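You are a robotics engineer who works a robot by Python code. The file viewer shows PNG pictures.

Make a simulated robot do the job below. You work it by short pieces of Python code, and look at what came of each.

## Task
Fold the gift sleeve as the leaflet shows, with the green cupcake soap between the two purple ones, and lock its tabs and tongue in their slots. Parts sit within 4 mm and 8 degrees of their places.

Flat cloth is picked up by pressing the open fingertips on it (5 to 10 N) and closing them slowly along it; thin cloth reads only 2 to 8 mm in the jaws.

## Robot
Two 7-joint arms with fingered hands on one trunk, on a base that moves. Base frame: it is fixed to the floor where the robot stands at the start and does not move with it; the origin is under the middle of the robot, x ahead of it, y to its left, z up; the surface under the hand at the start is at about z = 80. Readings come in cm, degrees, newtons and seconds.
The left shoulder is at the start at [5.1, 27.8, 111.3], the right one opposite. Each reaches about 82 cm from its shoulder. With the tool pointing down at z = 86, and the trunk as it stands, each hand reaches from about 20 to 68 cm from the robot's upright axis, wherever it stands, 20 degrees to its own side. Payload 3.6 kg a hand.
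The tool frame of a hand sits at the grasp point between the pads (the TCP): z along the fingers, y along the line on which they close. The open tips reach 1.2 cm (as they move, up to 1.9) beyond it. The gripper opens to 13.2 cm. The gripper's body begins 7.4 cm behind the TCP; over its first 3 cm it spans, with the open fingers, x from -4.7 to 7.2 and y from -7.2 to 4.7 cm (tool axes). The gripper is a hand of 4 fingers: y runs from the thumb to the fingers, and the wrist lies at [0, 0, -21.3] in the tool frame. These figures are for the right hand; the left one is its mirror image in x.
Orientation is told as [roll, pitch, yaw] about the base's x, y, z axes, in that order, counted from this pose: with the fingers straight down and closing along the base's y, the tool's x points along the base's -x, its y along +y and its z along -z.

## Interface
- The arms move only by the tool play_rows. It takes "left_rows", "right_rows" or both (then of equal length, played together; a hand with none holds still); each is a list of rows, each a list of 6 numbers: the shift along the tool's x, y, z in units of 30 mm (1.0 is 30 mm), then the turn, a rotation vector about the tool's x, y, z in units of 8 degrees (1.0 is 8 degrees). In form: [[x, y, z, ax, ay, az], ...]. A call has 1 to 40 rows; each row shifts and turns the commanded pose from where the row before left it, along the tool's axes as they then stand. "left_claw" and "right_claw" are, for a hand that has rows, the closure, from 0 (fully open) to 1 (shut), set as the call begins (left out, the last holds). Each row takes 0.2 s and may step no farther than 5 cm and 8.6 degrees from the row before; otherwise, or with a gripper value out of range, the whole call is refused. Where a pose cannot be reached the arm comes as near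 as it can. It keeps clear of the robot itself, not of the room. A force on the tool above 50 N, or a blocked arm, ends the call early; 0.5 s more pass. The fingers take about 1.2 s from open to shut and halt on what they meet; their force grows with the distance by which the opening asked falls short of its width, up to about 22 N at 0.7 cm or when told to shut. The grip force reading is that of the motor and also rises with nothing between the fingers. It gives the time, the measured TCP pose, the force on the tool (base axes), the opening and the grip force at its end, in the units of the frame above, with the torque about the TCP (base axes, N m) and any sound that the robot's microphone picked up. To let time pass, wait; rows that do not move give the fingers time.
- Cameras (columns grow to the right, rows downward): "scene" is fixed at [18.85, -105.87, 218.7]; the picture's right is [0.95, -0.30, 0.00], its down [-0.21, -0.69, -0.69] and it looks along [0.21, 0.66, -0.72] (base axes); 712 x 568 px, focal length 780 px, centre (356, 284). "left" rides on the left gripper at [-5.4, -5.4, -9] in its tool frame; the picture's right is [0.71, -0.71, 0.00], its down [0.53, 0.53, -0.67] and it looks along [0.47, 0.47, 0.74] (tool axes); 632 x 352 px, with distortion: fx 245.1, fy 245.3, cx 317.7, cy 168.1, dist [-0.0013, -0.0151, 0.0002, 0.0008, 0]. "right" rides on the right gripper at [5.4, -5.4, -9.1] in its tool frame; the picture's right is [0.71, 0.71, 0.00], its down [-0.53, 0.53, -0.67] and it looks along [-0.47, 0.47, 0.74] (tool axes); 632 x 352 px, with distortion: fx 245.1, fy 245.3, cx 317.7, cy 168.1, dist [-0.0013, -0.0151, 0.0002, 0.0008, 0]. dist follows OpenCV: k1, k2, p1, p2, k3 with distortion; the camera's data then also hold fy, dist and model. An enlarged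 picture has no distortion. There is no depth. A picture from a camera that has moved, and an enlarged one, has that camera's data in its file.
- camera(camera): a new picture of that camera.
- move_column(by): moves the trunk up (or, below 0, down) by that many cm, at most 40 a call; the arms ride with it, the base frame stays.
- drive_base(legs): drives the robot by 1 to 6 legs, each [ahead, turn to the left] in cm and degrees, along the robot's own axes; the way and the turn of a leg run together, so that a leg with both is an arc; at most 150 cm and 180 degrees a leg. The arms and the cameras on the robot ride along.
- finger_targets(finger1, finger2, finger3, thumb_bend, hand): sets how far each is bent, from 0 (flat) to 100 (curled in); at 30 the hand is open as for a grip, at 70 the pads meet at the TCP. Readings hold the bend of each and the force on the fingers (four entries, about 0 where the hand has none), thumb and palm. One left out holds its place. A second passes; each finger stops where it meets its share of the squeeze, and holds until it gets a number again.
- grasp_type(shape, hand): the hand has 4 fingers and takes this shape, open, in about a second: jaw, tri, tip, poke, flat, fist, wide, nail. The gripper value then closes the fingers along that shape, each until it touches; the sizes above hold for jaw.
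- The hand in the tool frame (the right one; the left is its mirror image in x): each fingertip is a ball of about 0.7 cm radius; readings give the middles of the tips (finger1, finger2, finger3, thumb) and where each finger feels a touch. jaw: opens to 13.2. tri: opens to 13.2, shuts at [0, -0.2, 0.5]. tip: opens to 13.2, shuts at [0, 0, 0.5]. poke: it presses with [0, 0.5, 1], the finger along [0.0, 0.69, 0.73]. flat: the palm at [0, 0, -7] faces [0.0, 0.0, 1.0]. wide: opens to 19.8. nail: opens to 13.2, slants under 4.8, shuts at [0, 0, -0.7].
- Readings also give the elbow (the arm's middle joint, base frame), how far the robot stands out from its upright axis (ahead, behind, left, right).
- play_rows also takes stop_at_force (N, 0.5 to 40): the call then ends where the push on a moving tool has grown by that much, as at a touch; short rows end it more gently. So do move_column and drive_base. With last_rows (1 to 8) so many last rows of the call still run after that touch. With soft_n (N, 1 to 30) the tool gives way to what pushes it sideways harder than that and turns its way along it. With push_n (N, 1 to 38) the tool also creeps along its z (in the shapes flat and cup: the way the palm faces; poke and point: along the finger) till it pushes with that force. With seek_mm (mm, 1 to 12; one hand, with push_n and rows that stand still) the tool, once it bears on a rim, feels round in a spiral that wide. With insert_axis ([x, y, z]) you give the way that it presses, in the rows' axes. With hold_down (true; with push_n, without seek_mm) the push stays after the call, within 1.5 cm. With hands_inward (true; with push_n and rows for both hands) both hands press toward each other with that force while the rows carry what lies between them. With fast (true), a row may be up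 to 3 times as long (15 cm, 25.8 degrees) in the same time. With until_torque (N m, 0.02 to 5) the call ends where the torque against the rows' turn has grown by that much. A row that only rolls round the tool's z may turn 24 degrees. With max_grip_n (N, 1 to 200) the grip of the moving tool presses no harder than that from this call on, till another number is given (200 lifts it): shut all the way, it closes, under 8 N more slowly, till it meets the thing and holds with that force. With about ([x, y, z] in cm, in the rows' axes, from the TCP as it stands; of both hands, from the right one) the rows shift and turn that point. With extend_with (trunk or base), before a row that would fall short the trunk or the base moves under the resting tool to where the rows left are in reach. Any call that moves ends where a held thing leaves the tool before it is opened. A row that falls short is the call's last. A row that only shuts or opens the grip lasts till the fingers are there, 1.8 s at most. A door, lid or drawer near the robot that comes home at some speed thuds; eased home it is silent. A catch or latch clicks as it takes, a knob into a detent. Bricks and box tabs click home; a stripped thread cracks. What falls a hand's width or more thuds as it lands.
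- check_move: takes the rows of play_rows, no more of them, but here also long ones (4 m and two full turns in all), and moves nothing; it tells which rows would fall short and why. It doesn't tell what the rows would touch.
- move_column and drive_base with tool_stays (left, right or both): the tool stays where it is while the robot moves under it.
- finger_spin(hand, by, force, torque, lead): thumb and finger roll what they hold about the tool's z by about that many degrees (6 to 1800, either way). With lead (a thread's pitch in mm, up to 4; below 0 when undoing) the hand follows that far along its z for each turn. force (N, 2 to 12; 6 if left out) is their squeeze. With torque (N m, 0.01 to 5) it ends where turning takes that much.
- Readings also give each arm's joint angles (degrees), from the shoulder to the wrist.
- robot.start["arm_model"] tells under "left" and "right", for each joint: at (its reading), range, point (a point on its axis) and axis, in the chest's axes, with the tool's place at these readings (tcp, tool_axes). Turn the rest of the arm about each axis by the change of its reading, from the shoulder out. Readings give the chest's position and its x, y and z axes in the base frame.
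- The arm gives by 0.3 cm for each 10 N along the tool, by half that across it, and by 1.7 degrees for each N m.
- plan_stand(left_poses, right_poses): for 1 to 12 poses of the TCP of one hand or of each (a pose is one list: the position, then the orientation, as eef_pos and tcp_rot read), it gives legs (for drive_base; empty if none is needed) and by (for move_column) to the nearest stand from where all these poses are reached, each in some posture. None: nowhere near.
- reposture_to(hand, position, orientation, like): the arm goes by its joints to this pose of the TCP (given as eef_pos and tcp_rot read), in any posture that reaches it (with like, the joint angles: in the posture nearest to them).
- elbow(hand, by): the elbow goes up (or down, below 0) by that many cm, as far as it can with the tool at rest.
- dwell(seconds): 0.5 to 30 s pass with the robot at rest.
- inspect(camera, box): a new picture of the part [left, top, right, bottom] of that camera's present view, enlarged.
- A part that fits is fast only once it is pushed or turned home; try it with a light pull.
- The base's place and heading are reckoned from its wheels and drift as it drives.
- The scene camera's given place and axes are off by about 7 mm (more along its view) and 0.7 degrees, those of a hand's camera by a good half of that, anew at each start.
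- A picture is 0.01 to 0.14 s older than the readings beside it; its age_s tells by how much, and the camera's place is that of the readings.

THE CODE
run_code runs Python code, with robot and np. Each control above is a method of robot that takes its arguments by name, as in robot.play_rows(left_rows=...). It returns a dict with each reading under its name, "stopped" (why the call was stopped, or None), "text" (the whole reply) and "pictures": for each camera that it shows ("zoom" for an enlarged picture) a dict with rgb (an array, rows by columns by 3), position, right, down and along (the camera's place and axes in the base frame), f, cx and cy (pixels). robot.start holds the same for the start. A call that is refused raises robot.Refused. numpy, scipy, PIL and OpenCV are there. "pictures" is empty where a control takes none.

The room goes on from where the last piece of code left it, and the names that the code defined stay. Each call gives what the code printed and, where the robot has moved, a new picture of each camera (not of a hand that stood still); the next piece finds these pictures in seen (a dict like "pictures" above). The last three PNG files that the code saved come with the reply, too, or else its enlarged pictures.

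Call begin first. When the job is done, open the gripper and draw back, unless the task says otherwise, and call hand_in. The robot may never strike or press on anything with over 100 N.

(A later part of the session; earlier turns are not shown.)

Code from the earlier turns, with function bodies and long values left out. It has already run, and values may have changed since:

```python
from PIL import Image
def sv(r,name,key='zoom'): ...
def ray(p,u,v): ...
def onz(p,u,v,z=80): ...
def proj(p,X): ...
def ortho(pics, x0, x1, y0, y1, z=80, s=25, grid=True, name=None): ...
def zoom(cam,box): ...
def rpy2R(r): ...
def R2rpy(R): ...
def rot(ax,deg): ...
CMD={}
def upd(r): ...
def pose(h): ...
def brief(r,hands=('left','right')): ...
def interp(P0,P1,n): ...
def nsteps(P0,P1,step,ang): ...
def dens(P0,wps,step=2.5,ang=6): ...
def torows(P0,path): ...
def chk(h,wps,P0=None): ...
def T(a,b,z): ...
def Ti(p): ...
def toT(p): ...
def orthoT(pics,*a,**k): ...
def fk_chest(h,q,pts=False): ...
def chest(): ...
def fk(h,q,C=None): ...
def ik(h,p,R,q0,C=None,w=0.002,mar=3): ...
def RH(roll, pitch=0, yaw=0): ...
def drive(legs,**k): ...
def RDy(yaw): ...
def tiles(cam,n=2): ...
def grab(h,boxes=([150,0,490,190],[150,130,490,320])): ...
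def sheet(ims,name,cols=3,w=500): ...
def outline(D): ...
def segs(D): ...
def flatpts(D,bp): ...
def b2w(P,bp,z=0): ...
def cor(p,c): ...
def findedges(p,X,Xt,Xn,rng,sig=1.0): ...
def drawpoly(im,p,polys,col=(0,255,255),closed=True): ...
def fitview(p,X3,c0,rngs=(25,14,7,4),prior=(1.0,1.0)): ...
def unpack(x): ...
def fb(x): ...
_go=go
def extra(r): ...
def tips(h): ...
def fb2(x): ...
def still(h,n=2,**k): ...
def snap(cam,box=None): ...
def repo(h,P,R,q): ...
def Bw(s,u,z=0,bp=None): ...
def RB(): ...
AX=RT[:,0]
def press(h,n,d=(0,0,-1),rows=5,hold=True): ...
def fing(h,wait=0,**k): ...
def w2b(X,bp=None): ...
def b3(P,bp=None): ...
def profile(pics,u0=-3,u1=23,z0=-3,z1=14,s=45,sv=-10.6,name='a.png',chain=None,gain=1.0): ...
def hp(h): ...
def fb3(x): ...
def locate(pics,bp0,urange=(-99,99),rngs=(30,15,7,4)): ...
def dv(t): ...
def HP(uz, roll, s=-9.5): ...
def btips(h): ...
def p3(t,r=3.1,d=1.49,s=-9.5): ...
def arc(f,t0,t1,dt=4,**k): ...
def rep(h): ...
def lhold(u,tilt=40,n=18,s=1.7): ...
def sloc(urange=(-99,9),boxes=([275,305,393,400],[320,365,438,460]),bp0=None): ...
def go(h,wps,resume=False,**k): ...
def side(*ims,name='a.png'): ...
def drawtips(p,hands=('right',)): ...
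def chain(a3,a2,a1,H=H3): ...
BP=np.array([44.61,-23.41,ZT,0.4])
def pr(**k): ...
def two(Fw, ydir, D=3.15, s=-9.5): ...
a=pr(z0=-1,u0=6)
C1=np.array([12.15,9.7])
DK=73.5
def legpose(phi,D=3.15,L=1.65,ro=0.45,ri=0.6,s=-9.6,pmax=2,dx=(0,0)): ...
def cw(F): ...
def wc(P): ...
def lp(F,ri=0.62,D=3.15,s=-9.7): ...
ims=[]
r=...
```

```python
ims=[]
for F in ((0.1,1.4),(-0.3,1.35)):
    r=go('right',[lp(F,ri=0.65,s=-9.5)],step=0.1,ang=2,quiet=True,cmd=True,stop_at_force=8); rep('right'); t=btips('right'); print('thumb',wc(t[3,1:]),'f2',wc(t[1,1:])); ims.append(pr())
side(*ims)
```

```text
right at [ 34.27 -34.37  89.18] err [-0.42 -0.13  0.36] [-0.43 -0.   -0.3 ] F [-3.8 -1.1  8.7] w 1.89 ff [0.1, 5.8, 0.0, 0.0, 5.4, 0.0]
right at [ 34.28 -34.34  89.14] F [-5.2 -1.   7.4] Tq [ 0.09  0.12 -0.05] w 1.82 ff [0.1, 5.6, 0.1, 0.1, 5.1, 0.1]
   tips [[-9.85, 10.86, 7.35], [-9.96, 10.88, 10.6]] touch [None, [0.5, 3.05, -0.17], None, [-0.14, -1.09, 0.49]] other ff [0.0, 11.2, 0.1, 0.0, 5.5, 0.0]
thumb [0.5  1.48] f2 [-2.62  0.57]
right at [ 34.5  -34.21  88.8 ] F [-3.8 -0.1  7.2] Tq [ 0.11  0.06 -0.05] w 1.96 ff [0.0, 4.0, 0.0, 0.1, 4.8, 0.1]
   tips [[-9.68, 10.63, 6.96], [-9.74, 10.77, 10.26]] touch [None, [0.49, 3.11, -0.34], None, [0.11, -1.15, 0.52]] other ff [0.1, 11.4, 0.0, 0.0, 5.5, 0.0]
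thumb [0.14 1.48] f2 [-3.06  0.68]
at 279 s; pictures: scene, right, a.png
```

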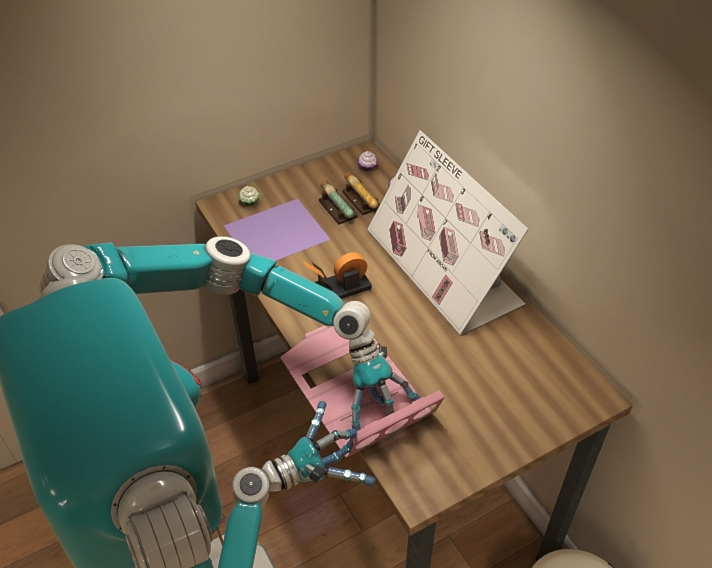

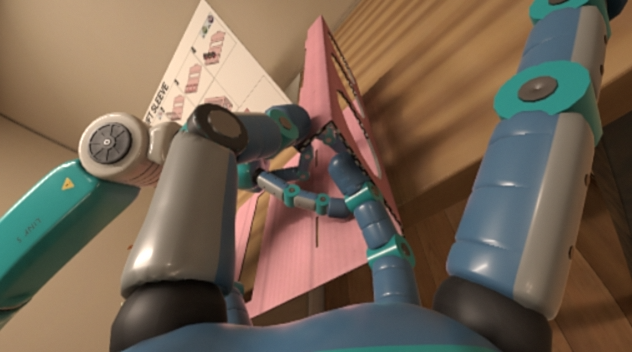

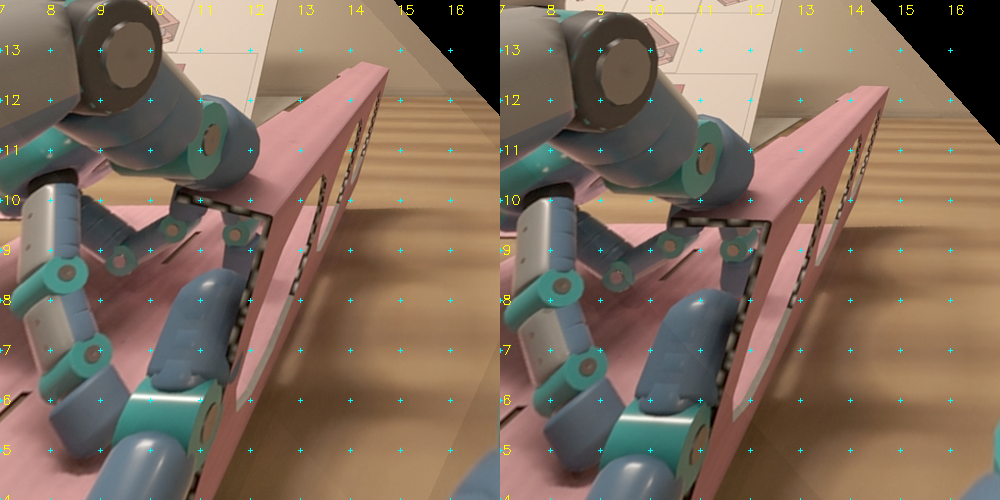

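```python
ims=[]
r=go('right',[lp((-0.65,1.2),ri=0.75,s=-9.5)],step=0.1,ang=2,quiet=True,cmd=True,stop_at_force=8); rep('right'); t=btips('right'); print('thumb',wc(t[3,1:]),'f2',wc(t[1,1:])); ims.append(pr())
r=go('right',[lp((1.0,1.4),ri=1.2,s=-9.7)],step=0.25,ang=2,quiet=True,cmd=True,resume=True); rep('right'); ims.append(pr())
side(*ims)
```

```text
right at [ 34.47 -34.22  88.4 ] F [-1.9 -2.   5.1] Tq [ 0.   -0.07  0.  ] w 1.79 ff [0.0, 0.0, 0.0, 0.0, 5.7, 0.0]
   tips [[-9.67, 10.53, 6.58], [-9.59, 11.01, 9.9]] touch [None, None, None, [0.05, -1.21, 0.65]] other ff [0.1, 11.3, 0.0, 0.0, 5.8, 0.0]
thumb [-0.13  1.15] f2 [-3.45  0.67]
right at [ 34.34 -34.24  89.81] F [0.6 0.3 0.3] Tq [ 0.03  0.   -0.04] w 1.77 ff [0.0, 0.0, 0.0, 0.1, 0.0, 0.0]
   tips [[-9.81, 10.42, 8.01], [-9.82, 11.07, 11.13]] touch None other ff [0.0, 11.1, 0.0, 0.0, 6.6, 0.0]
at 283 s; pictures: scene, right, a.png
```

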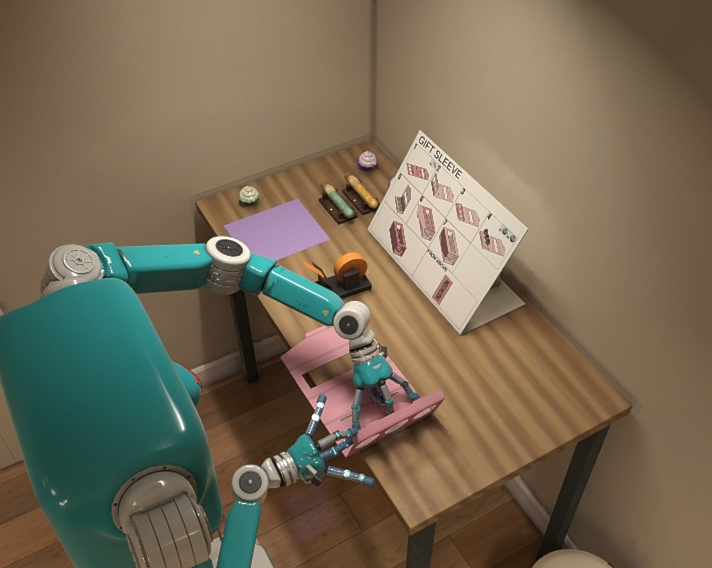

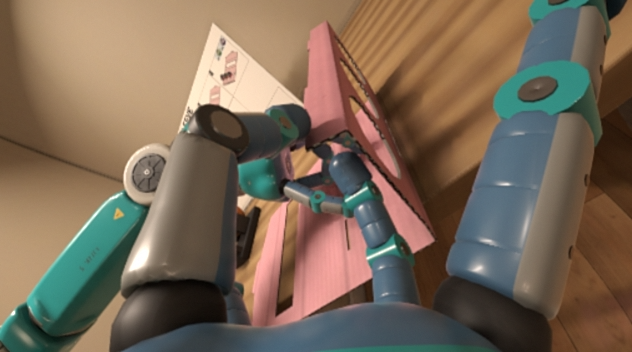

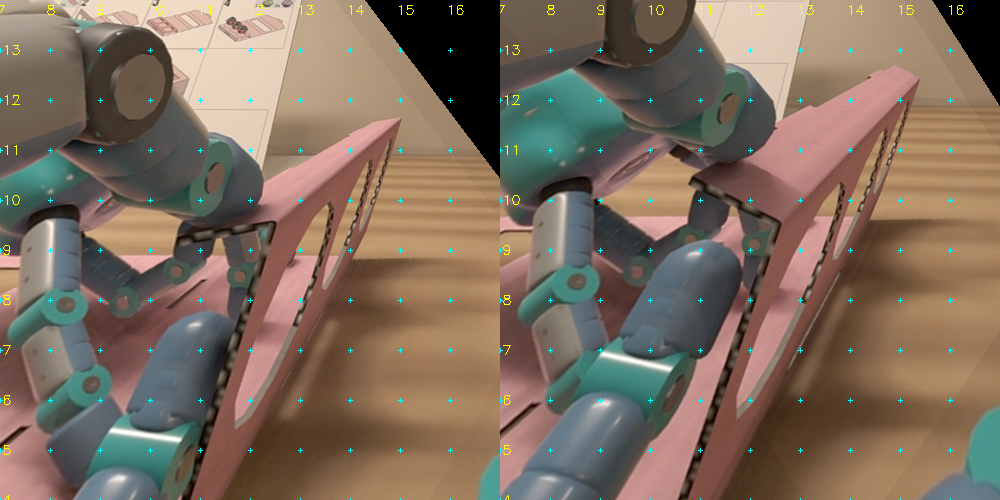

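```python
def lift(h,dz=1.2):
    p,R=pose(h); W=[(p+np.array([0,0,dz]),R)]
    for i in range(3):
        r=_go(h,W,step=0.6,quiet=True) if False else upd(robot.play_rows(**{h+'_rows':torows(pose(h),dens(pose(h),W,0.6,4))}))
        if np.linalg.norm(pose(h)[0]-W[0][0])<0.3: break
    CMD[h]=pose(h); return r
def lhold(u,tilt=40,n=18,s=1.7):
    RL=RB()@rot(AX,-tilt)@RDy(90); PL=Bw(s,u,0.7)-RL@np.array([0,0,0.5])
    lift('left')
    go('left',[(PL+T(0,0,1.0),RL)],step=1,ang=3,quiet=True)
    go('left',[(PL+T(0,0,0.05),RL)],step=0.25,quiet=True)
    r=press('left',n,rows=8); print(btips('left')); return r
r=lhold(-4.0,n=22)
print(sloc(boxes=([275,305,393,400],[310,365,428,460])))
r=go('right',[lp((1.0,1.4),ri=1.2,s=-15)],step=1)
r=go('right',[HP((5,6),-135,s=-16)]); upd(robot.dwell(seconds=.5))
pics=hp('right'); print(locate(pics[:2],BP,urange=(-30,8.5),rngs=(10,5)))
H3=np.array([9.1,-0.1]); LEN=dict(low=2.13,deck=8.2,leg=1.94)
profile(pics,u0=-4,u1=16,z0=-2,z1=13,s=55,gain=1.3,chain=chain(71.5,0,83,H3));
```

```text
left at [ 46.42 -19.08  81.16] F [ 0.3  2.4 22.3] Tq [-0.08  0.37  0.1 ] w 7.19 ff [0.0, 13.2, 0.1, 0.1, 9.0, 0.0]
[[ 1.84 -5.57  5.  ]
 [-5.34 -4.01  0.71]
 [ 1.84 -3.11  1.16]
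 [ 8.97 -3.95  0.49]]
locate [ 44.58 -23.44  80.2    0.48] n 207 inl 205 sd 0.25
[ 44.58 -23.44  80.2    0.48]
right at [ 29.16 -34.31  89.67] err [-0.02 -0.05 -0.05] [ 0.04 -0.19 -0.24] F [-0.2 -0.2  0.4] w 1.77 ff [0.1, 0.0, 0.0, 0.0, 0.0, 0.0]
right at [ 28.17 -28.48  86.18] err [ 0.03  0.04 -0.02] [0.1  0.14 0.26] F [-0.6  0.7 -0.2] w 1.77 ff [0.0, 0.1, 0.0, 0.0, 0.1, 0.1]
locate [ 44.71 -23.4   80.2    0.02] n 106 inl 105 sd 0.87
[ 44.71 -23.4   80.2    0.02]
at 295 s; pictures: scene, right, left, a.png
```

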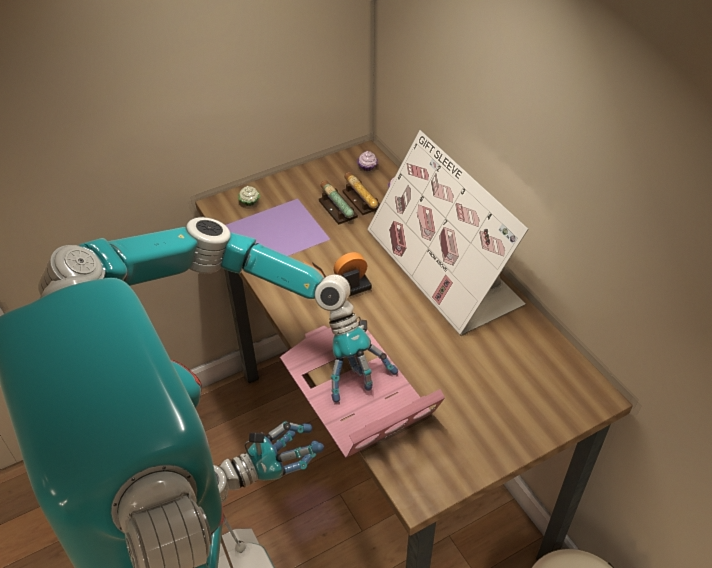

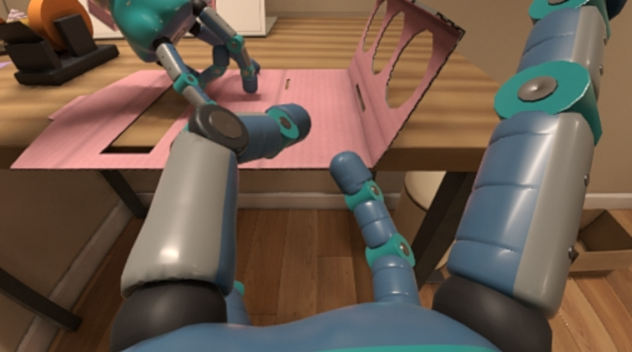

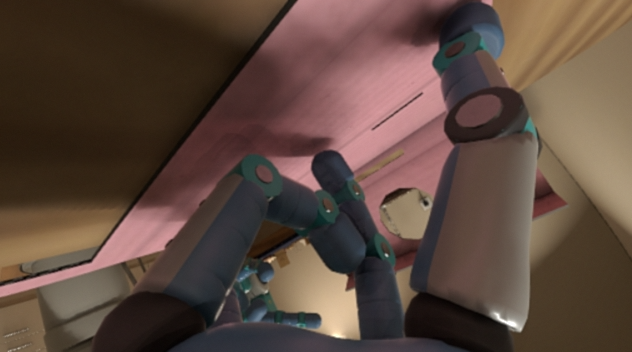

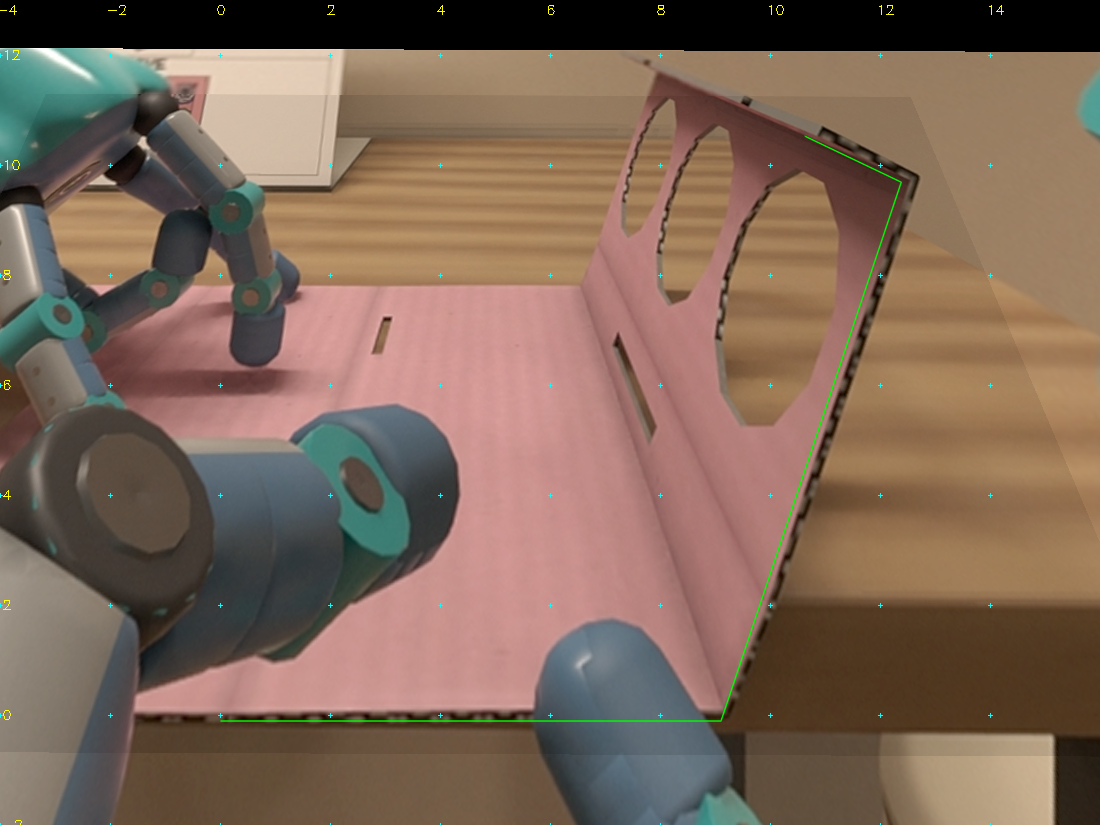

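```python
H3=np.array([9.15,-0.06])
def LP(uz,ld,s=-9.6,tilt=-8):
    R=RB()@RH(ld-360)@rot([0,1,0],tilt); return (b3([s,uz[0],uz[1]])-R@np.array([0,0,0.5]),R)
def CP(a3,a2,a1=84,L=1.1,**k):
    c=chain(a3,a2,a1,H3); ld=a3+a2+a1; return LP(c[3]+L*dv(ld),ld,**k)
print(chain(71,0,84,H3))
r=go('right',[CP(71,0,s=-15)]); r=go('right',[CP(71,0,s=-12.5)],quiet=True)
r=go('right',[CP(71,0)],step=0.4,stop_at_force=3); rep('right'); a=pr()
r=still('right',8,right_claw=1.0,max_grip_n=10); rep('right'); print(r['right_fingertips'],r['right_grip_force'])
side(a,pr())
```

```text
[[ 0.   -0.1 ]
 [ 9.15 -0.06]
 [ 9.84  1.95]
 [12.51  9.71]
 [10.75 10.53]]
right at [ 29.03 -35.1   90.3 ] err [-0.17 -0.01 -0.04] [ 0.18 -0.14  0.01] F [-0.7 -0.4  0.2] w 1.77 ff [0.0, 0.0, 0.0, 0.0, 0.0, 0.0]
right at [ 34.74 -35.2   90.42] err [ 0.15 -0.14  0.08] [-0.11 -0.19  0.01] F [-0.4 -0.2 -0.3] w 1.77 ff [0.0, 0.0, 0.0, 0.0, 0.0, 0.0]
right at [ 34.72 -35.22  90.41] F [-0.3  0.3 -0.1] Tq [-0.03 -0.03 -0.01] w 1.77 ff [0.0, 0.1, 0.1, 0.1, 0.0, 0.1]
   tips [[-9.43, 10.99, 8.75], [-9.46, 12.3, 11.66]] touch None other ff [0.1, 13.2, 0.0, 0.1, 8.3, 0.0]
right at [ 34.77 -35.21  90.41] F [ 1.5 -0.1  0.2] Tq [-0.    0.03  0.02] w 0.0 ff [0.1, 8.5, 0.1, 0.1, 8.6, 0.0]
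right at [ 34.77 -35.21  90.41] F [ 1.   0.1 -0.4] Tq [0.01 0.01 0.05] w 0.0 ff [0.0, 8.5, 0.0, 0.0, 8.6, 0.0]
   tips [[-9.43, 11.48, 9.82], [-9.48, 11.88, 10.68]] touch [None, [0.01, 0.16, 0.53], None, [-0.04, -0.17, 0.5]] other ff [0.0, 13.1, 0.1, 0.0, 8.6, 0.0]
[[7.71, -0.11, 0.43], [0.01, 0.46, 0.49], [-7.65, 0.07, 0.44], [0.0, -0.49, 0.45]] 10.1
at 305 s; pictures: scene, right, a.png
```

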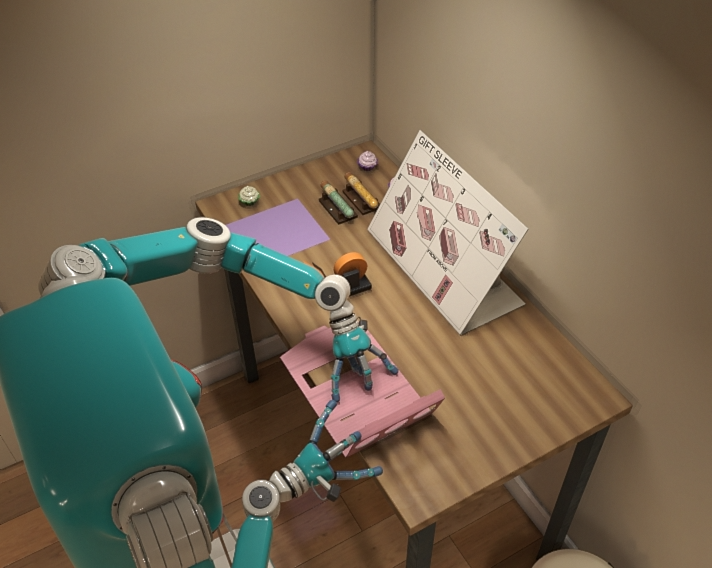

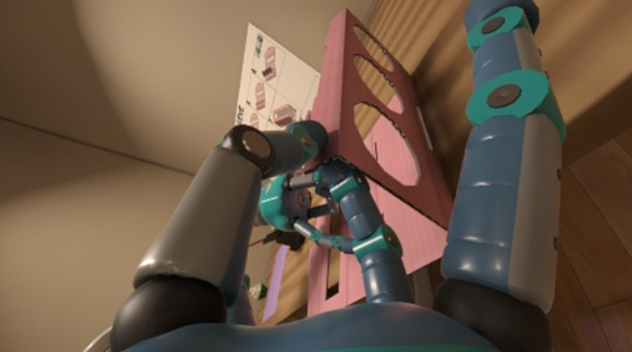

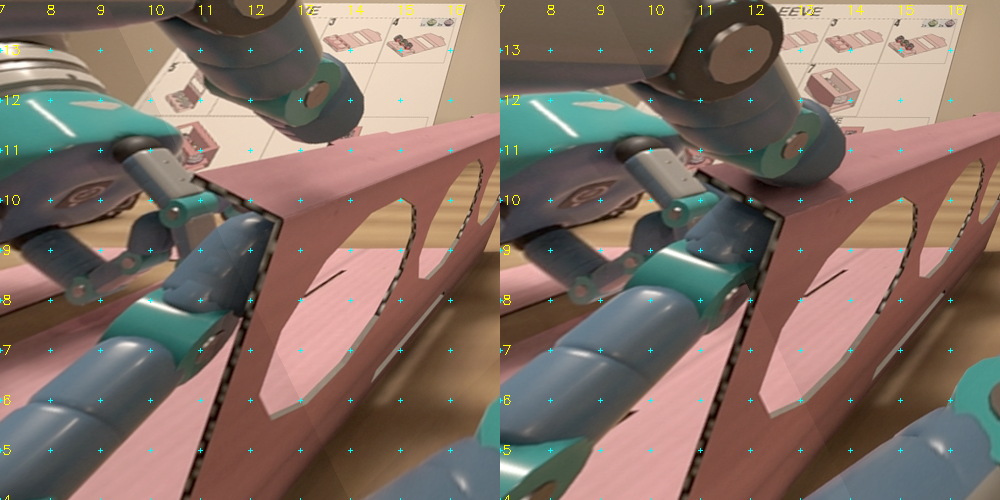

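```python
r=fing('right',finger1=0,finger3=0,wait=2); r=rep('right'); print(r['right_fingertips'],r['right_grip_force']); print(btips('right'))
```

```text
right tips [[9.22, 0.03, -0.55], [0.01, 0.46, 0.49], [-9.03, 0.0, -0.31], [0.0, -0.49, 0.45]] bend [9.0, 71.0, 12.0, 70.0] ff [0.1, 8.6, 0.0, 0.0, 8.7, 0.0]
right at [ 34.77 -35.21  90.41] F [0.5 0.2 0.3] Tq [-0.02 -0.01  0.03] w 7.81 ff [0.0, 8.6, 0.0, 0.1, 8.6, 0.0]
   tips [[-9.43, 11.48, 9.82], [-9.48, 11.88, 10.68]] touch [None, [0.04, 0.09, 0.49], None, [-0.05, -0.11, 0.44]] other ff [0.0, 13.1, 0.1, 0.0, 8.4, 0.0]
[[9.22, 0.03, -0.55], [0.01, 0.46, 0.49], [-9.03, 0.0, -0.31], [0.0, -0.49, 0.45]] 8.7
[[ -9.17  20.07   6.31]
 [ -9.43  11.48   9.82]
 [-11.5    3.66  13.95]
 [ -9.48  11.88  10.68]]
at 308 s; pictures: scene, right
```

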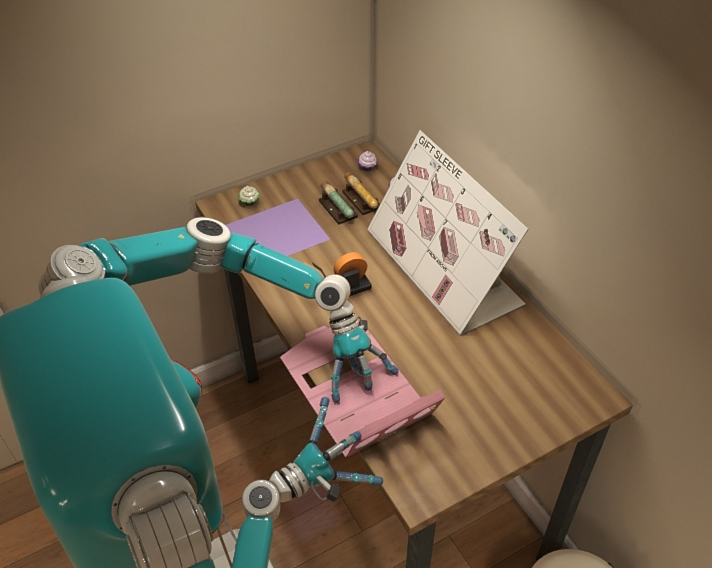

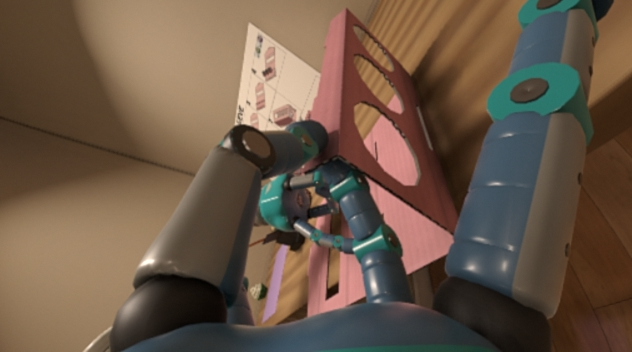

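```python
r=fing('right',finger1=0,finger3=0)
def cpath(pts,dt=3,**k):
    out=[]
    for A,B in zip(pts[:-1],pts[1:]):
        A=np.array(A,float);B=np.array(B,float); n=max(1,int(np.ceil(max(abs(B-A).max(),abs((B-A).sum()))/dt)))
        out+=[CP(*(A+(B-A)*t),**k) for t in np.arange(1,n+1)/n]
    return out
ims=[]
CMD['right']=CP(71,0)
for pts in ([(71,0),(84,14),(96,28)],[(96,28),(102,48)]):
    r=go('right',cpath(pts),cmd=True,quiet=True,stop_at_force=10); rep('right')
    ims.append(pr(u0=-2,u1=12,z0=-1,z1=12,chain=chain(*pts[-1],84,H3)))
    if r['stopped']: break
side(*ims)
```

```text
right tips [[9.08, -0.01, -0.54], [0.01, 0.46, 0.49], [-9.03, 0.0, -0.31], [0.0, -0.49, 0.45]] bend [10.0, 71.0, 11.0, 70.0] ff [0.1, 8.7, 0.0, 0.1, 8.4, 0.0]
right at [ 34.7  -27.1   88.78] F [0.2 1.3 2.8] Tq [-0.02 -0.02  0.  ] w 7.84 ff [0.0, 8.0, 0.1, 0.0, 10.7, 0.1]
   tips [[-9.45, 3.79, 8.15], [-9.42, 3.23, 9.07]] touch [None, [0.06, 0.12, 0.49], None, [0.01, -0.21, 0.47]] other ff [0.1, 13.0, 0.1, 0.0, 8.1, 0.0]
right at [ 34.62 -24.56  85.62] F [-0.7  3.9  3.2] Tq [-0.02 -0.02  0.04] w 7.79 ff [0.1, 6.5, 0.0, 0.0, 10.6, 0.1]
   tips [[-9.54, 1.22, 5.24], [-9.4, 0.52, 5.77]] touch [None, [-0.08, -0.16, 0.41], None, [0.08, -0.28, 0.61]] other ff [0.1, 13.0, 0.1, 0.1, 8.0, 0.1]
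at 317 s; pictures: scene, right, a.png
```

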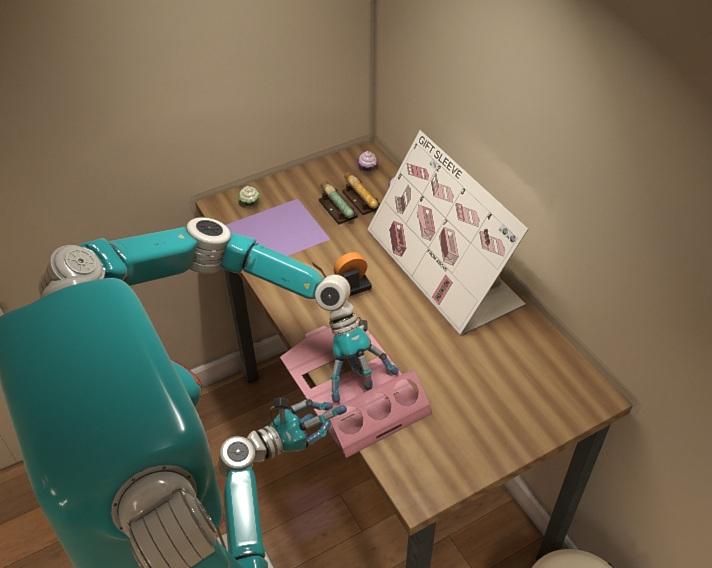

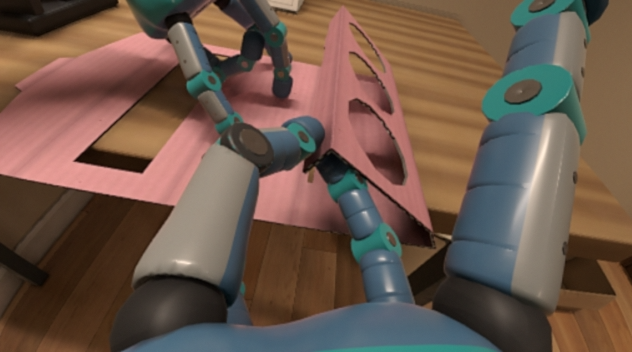

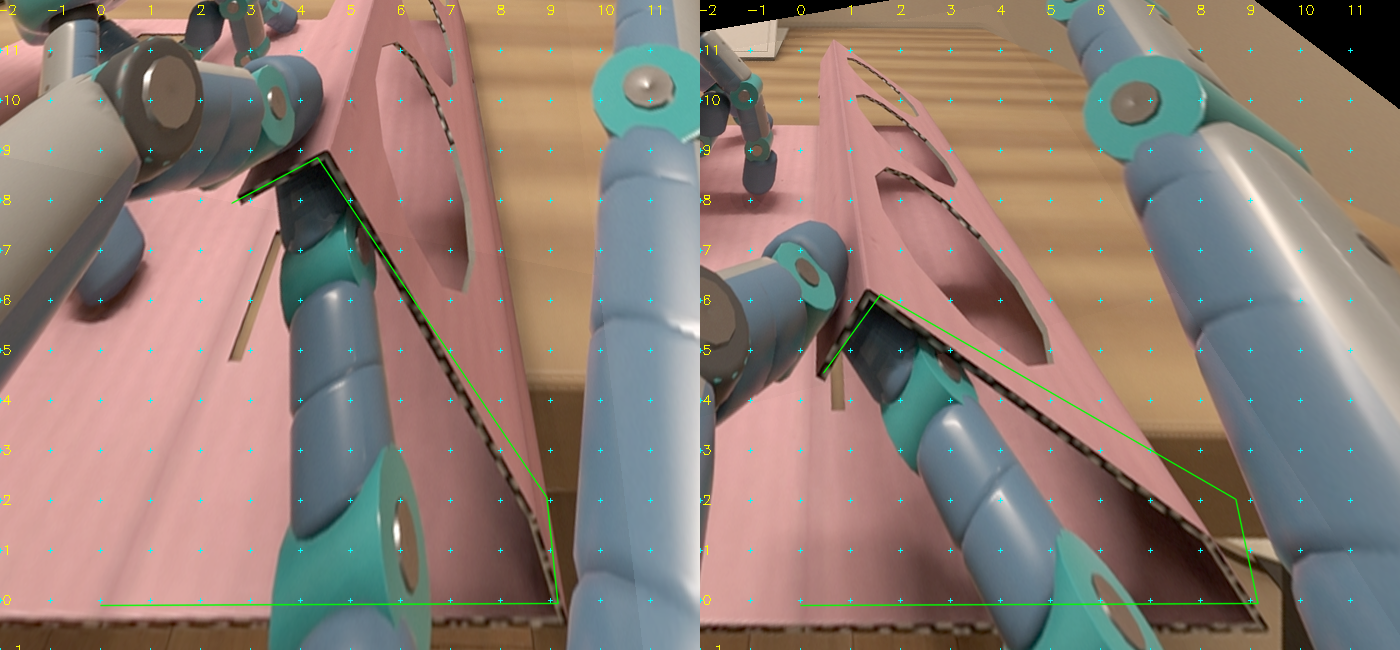

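```python
print(sloc(urange=(-99,-8),boxes=([275,305,393,400],)))
pics=hp('right'); print(locate(pics[:2],BP,urange=(-30,1.2),rngs=(14,7,4)))
r=press('left',30,rows=6)
t=btips('right'); Pm=(t[1,1:]+t[3,1:])/2; print(Pm)
ims=[]
c0=chain(102,48,84,H3); Pc=c0[3]+1.1*dv(234); print(Pc)
for d in(0.3,0.6):
    r=go('right',[LP(Pc+d*dv(-25),234)],step=0.1,cmd=True,quiet=True,stop_at_force=10); rep('right')
    ims.append(pr(u0=-2,u1=12,z0=-1,z1=12))
side(*ims)
```

```text
locate [ 44.57 -23.47  80.2    0.42] n 110 inl 110 sd 0.24
[ 44.57 -23.47  80.2    0.42]
locate [ 44.34 -23.58  80.2    0.95] n 57 inl 50 sd 0.91
[ 44.34 -23.58  80.2    0.95]
left at [ 46.46 -19.26  81.19] F [-0.3  1.8 29.1] Tq [-0.06  0.38  0.1 ] w 7.2 ff [0.0, 17.4, 0.1, 0.1, 12.9, 0.0]
[0.98 5.61]
[0.96 5.23]
right at [ 34.64 -24.6   85.62] F [0.5 4.3 4.6] Tq [-0.01 -0.04  0.02] w 7.87 ff [0.0, 6.0, 0.0, 0.0, 11.4, 0.0]
   tips [[-9.51, 1.26, 5.24], [-9.33, 0.41, 5.92]] touch [None, [-0.08, -0.1, 0.44], None, [0.18, -0.42, 0.61]] other ff [0.1, 17.1, 0.0, 0.0, 12.7, 0.0]
right at [ 34.56 -24.93  85.6 ] F [-0.6  5.7  5.2] Tq [-0.03 -0.03  0.04] w 7.95 ff [0.1, 5.6, 0.1, 0.1, 12.3, 0.0]
   tips [[-9.78, 1.61, 5.24], [-9.46, 0.64, 5.82]] touch [None, [-0.11, -0.19, 0.43], None, [0.13, -0.52, 0.57]] other ff [0.1, 17.0, 0.0, 0.0, 12.6, 0.1]
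at 321 s; pictures: scene, right, a.png
```

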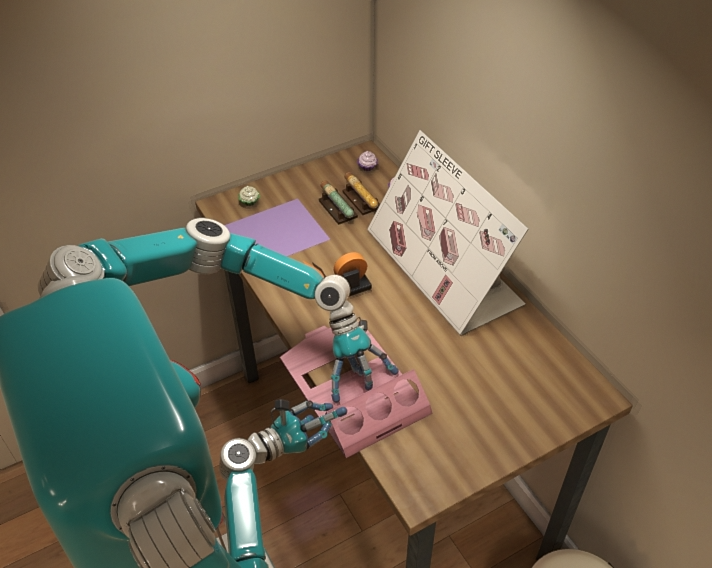

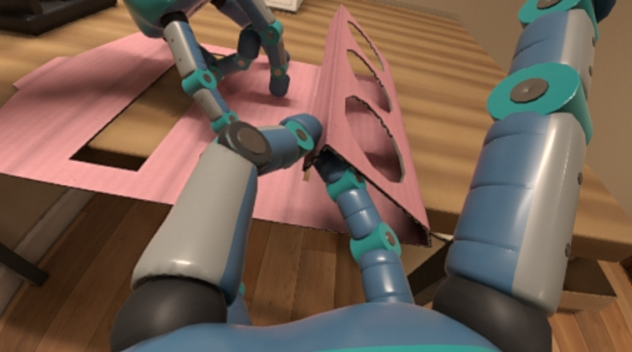

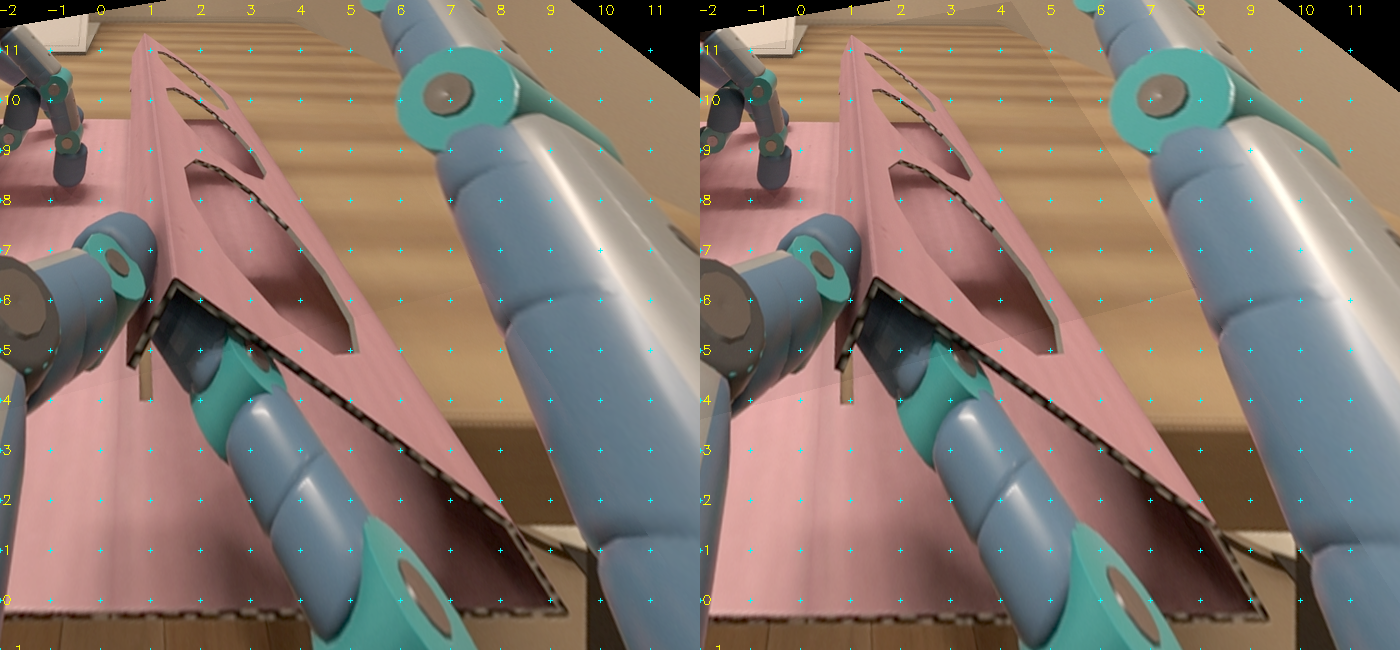

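```python
r=still('right',4,max_grip_n=15)
ims=[]
for P,ld in (((1.25,4.1),239),((1.05,3.3),244)):
    r=go('right',[LP(P,ld)],step=0.12,ang=2,cmd=True,quiet=True,stop_at_force=7); rep('right')
    ims.append(pr(u0=-2,u1=12,z0=-1,z1=9))
    if r['stopped']: break
side(*ims)
```

```text
right at [ 34.56 -24.94  85.6 ] F [0.8 4.9 4.4] Tq [-0.05 -0.03  0.02] w 7.9 ff [0.1, 5.8, 0.0, 0.1, 12.2, 0.0]
right at [ 34.5  -24.62  84.47] F [1.2 5.3 3.4] Tq [-0.04 -0.03  0.03] w 7.96 ff [0.1, 6.2, 0.1, 0.1, 12.6, 0.1]
   tips [[-9.84, 1.32, 4.12], [-9.51, 0.41, 4.69]] touch [None, [-0.11, -0.18, 0.38], None, [0.14, -0.51, 0.57]] other ff [0.1, 17.1, 0.0, 0.0, 12.8, 0.0]
right at [ 34.7  -24.44  83.67] F [-1.2  5.   2.7] Tq [-0.02 -0.02  0.03] w 8.04 ff [0.1, 6.7, 0.0, 0.0, 12.2, 0.0]
   tips [[-9.64, 1.15, 3.34], [-9.3, 0.2, 3.82]] touch [None, [-0.06, -0.18, 0.33], None, [0.14, -0.47, 0.61]] other ff [0.0, 17.2, 0.0, 0.0, 12.5, 0.0]
at 328 s; pictures: scene, right, a.png
```

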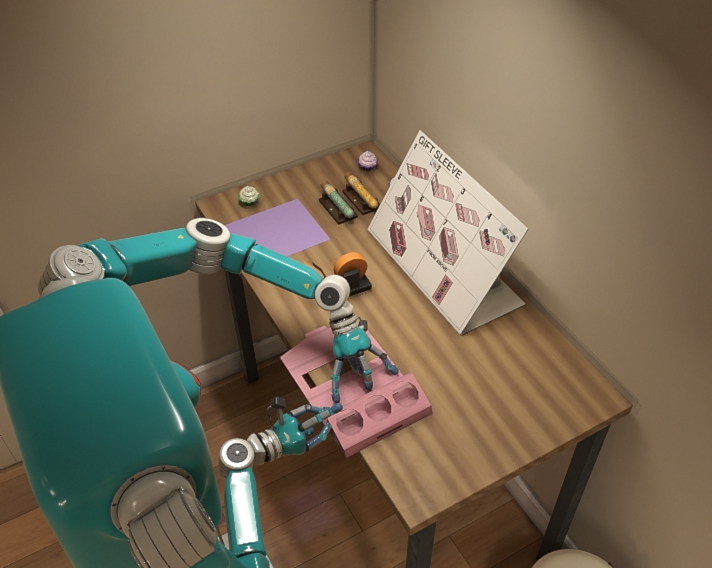

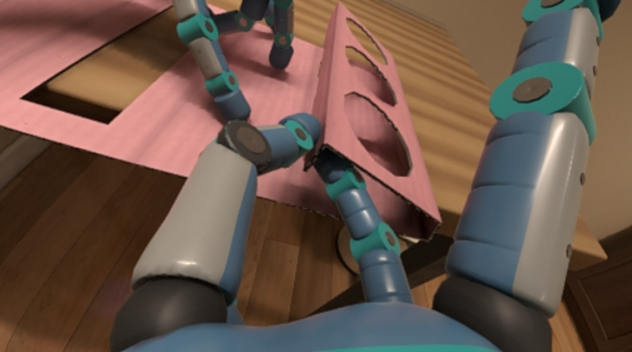

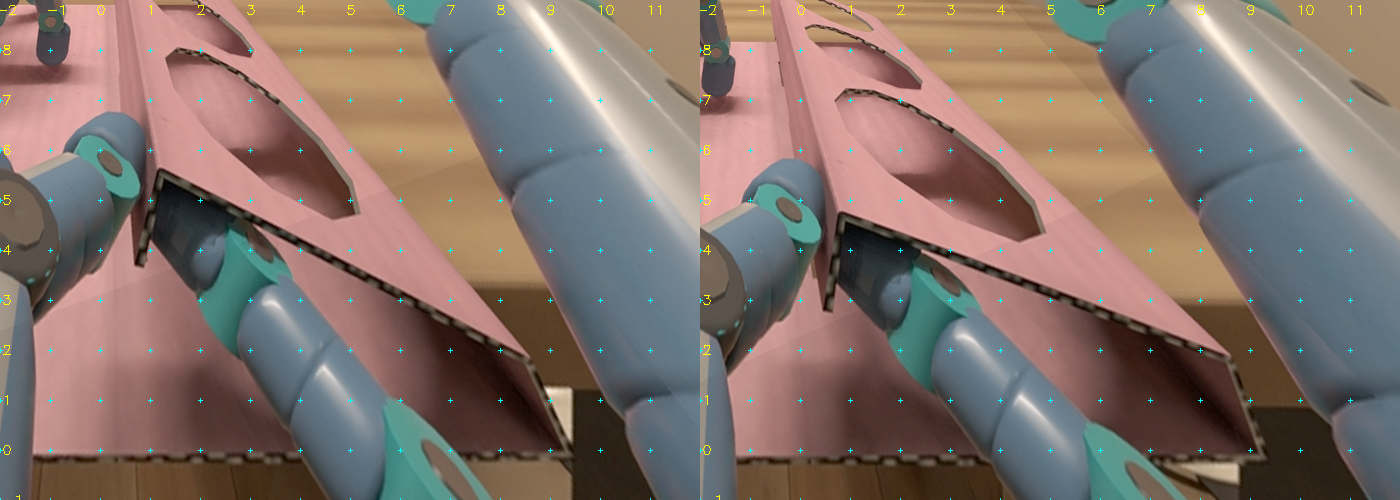

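```python
ims=[]
for P,ld in (((1.5,2.55),251),((2.25,2.15),254)):
    r=go('right',[LP(P,ld)],step=0.12,ang=2,cmd=True,quiet=True,stop_at_force=7); rep('right')
    ims.append(pr(u0=-1,u1=13,z0=-1,z1=8))
    if r['stopped']: break
side(*ims)
```

```text
right at [ 34.68 -24.97  82.99] F [-0.9  4.9  1.6] Tq [-0.02  0.    0.06] w 8.11 ff [0.0, 6.8, 0.0, 0.0, 11.2, 0.0]
   tips [[-9.67, 1.69, 2.68], [-9.33, 0.68, 3.04]] touch [None, [-0.02, -0.17, 0.44], None, [0.19, -0.46, 0.58]] other ff [0.1, 17.0, 0.1, 0.0, 12.6, 0.0]
right at [ 34.61 -25.72  82.5 ] F [1.3 5.1 1.8] Tq [-0.02 -0.01  0.07] w 8.11 ff [0.1, 6.4, 0.0, 0.0, 11.3, 0.0]
   tips [[-9.73, 2.45, 2.2], [-9.4, 1.43, 2.51]] touch [None, [-0.12, -0.09, 0.38], None, [0.14, -0.58, 0.59]] other ff [0.0, 17.1, 0.0, 0.0, 12.7, 0.1]
at 334 s; pictures: scene, right, a.png
```

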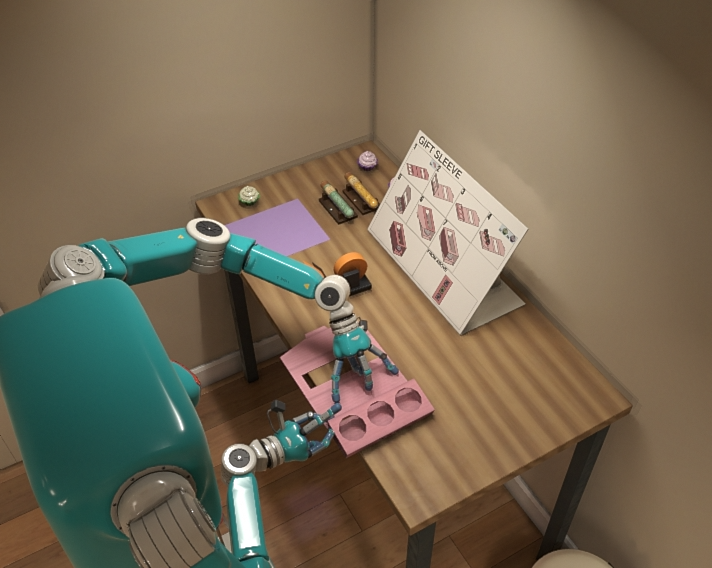

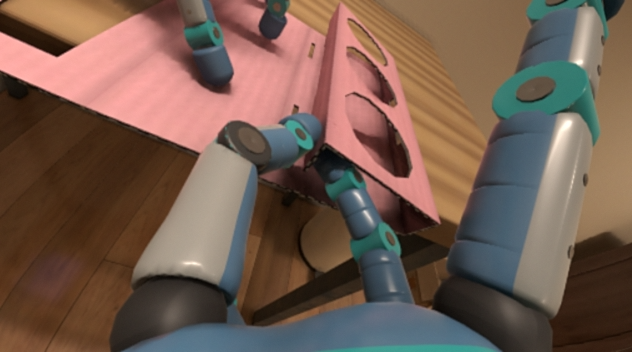

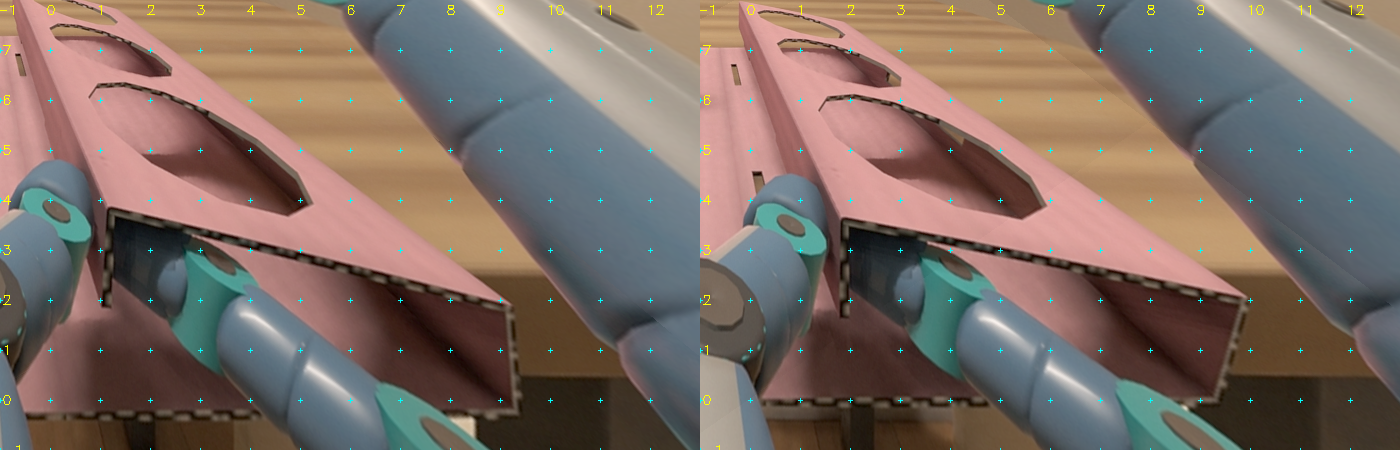

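```python
ims=[]
for P,ld in (((3.05,1.45),259),((1.0,1.9),262)):
    r=go('right',[LP(P,ld)],step=0.12,ang=2,cmd=True,quiet=True,stop_at_force=9); rep('right')
    ims.append(pr(u0=-1,u1=13,z0=-1,z1=8))
    if r['stopped']: break
side(*ims)
```

```text
right at [ 34.7  -26.35  81.86] F [-1.4  5.8  1.2] Tq [-0.06 -0.02  0.08] w 8.12 ff [0.1, 6.5, 0.0, 0.0, 12.6, 0.1]
   tips [[-9.65, 3.08, 1.58], [-9.32, 2.04, 1.8]] touch [None, [-0.16, -0.17, 0.47], None, [0.07, -0.57, 0.56]] other ff [0.0, 17.0, 0.1, 0.0, 12.6, 0.0]
right at [ 34.66 -24.63  82.24] F [-2.5 -0.2 -0.1] Tq [0.03 0.04 0.04] w 8.24 ff [0.0, 9.4, 0.1, 0.0, 8.7, 0.0]
   tips [[-9.6, 1.48, 1.94], [-9.37, 0.41, 2.03]] touch [None, [-0.03, -0.13, 0.4], None, [0.02, -0.27, 0.63]] other ff [0.0, 17.1, 0.0, 0.0, 12.4, 0.0]
at 341 s; pictures: scene, right, a.png
```

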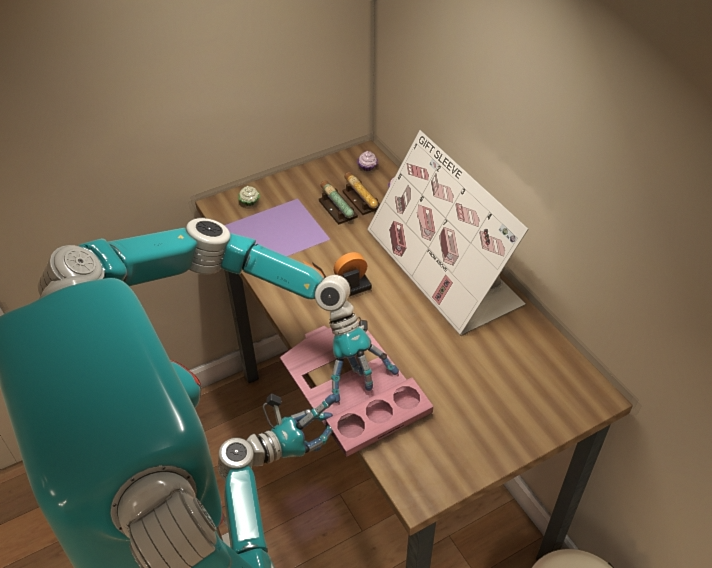

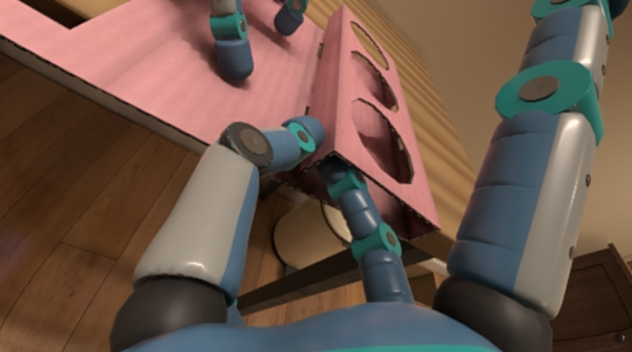

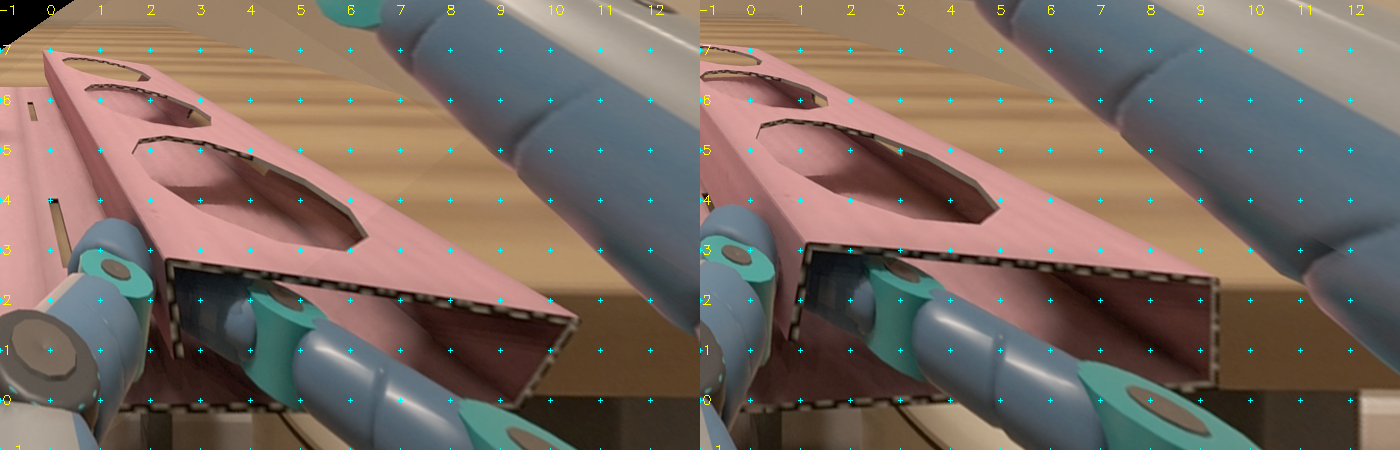

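```python
r=go('right',[LP((0.95,1.3),268)],step=0.1,ang=2,cmd=True,quiet=True,stop_at_force=4); rep('right')
def zat(cam,X,w):
    p=robot.camera(camera=cam)['pictures'][cam] if cam not in ZC else ZC[cam]
    uv=proj(cor(p,cam),X); H,W=p['rgb'].shape[:2]; h=w*H/W
    x0=np.clip(uv[0]-w/2,0,W-w); y0=np.clip(uv[1]-h/2,0,H-h); return snap(cam,[x0,y0,x0+w,y0+h])
ZC={}
def upright(p,gain=1.4,draw=None):
    im=(255*(p['rgb']/255.)**(1/gain)).astype(np.uint8)
    if draw: draw(im,p)
    up=np.array([np.dot(p['right'],[0,0,1]),np.dot(p['down'],[0,0,1])]); a=np.degrees(np.arctan2(up[0],-up[1]))
    k=int(round(a/90))%4; return np.ascontiguousarray(np.rot90(im,k))
def show(ims,name='a.png'):
    h=max(i.shape[0] for i in ims); Image.fromarray(np.hstack([np.pad(i,((0,h-i.shape[0]),(0,4),(0,0))) for i in ims])).save(name)
def look():
    show([upright(zat('right',b3([-5.5,0.8,0]),106)),upright(zat('right',b3([5.5,0.8,0]),106)),pr(u0=-1,u1=11,z0=-1,z1=6)],'a.png')
    show([upright(zat('left',b3([-5.5,0.8,0.3]),106),1.7),upright(zat('left',b3([5.5,0.8,0.3]),130),1.7)],'b.png')
look()
```

```text
right at [ 34.68 -24.49  81.69] F [-3.  -1.1 -0.2] Tq [ 0.01 -0.    0.03] w 8.3 ff [0.0, 9.4, 0.0, 0.0, 8.9, 0.0]
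   tips [[-9.58, 1.35, 1.43], [-9.34, 0.28, 1.41]] touch [None, [0.07, -0.12, 0.41], None, [0.01, -0.31, 0.52]] other ff [0.1, 17.1, 0.0, 0.0, 12.3, 0.1]
at 344 s; pictures: scene, right, a.png, b.png
```

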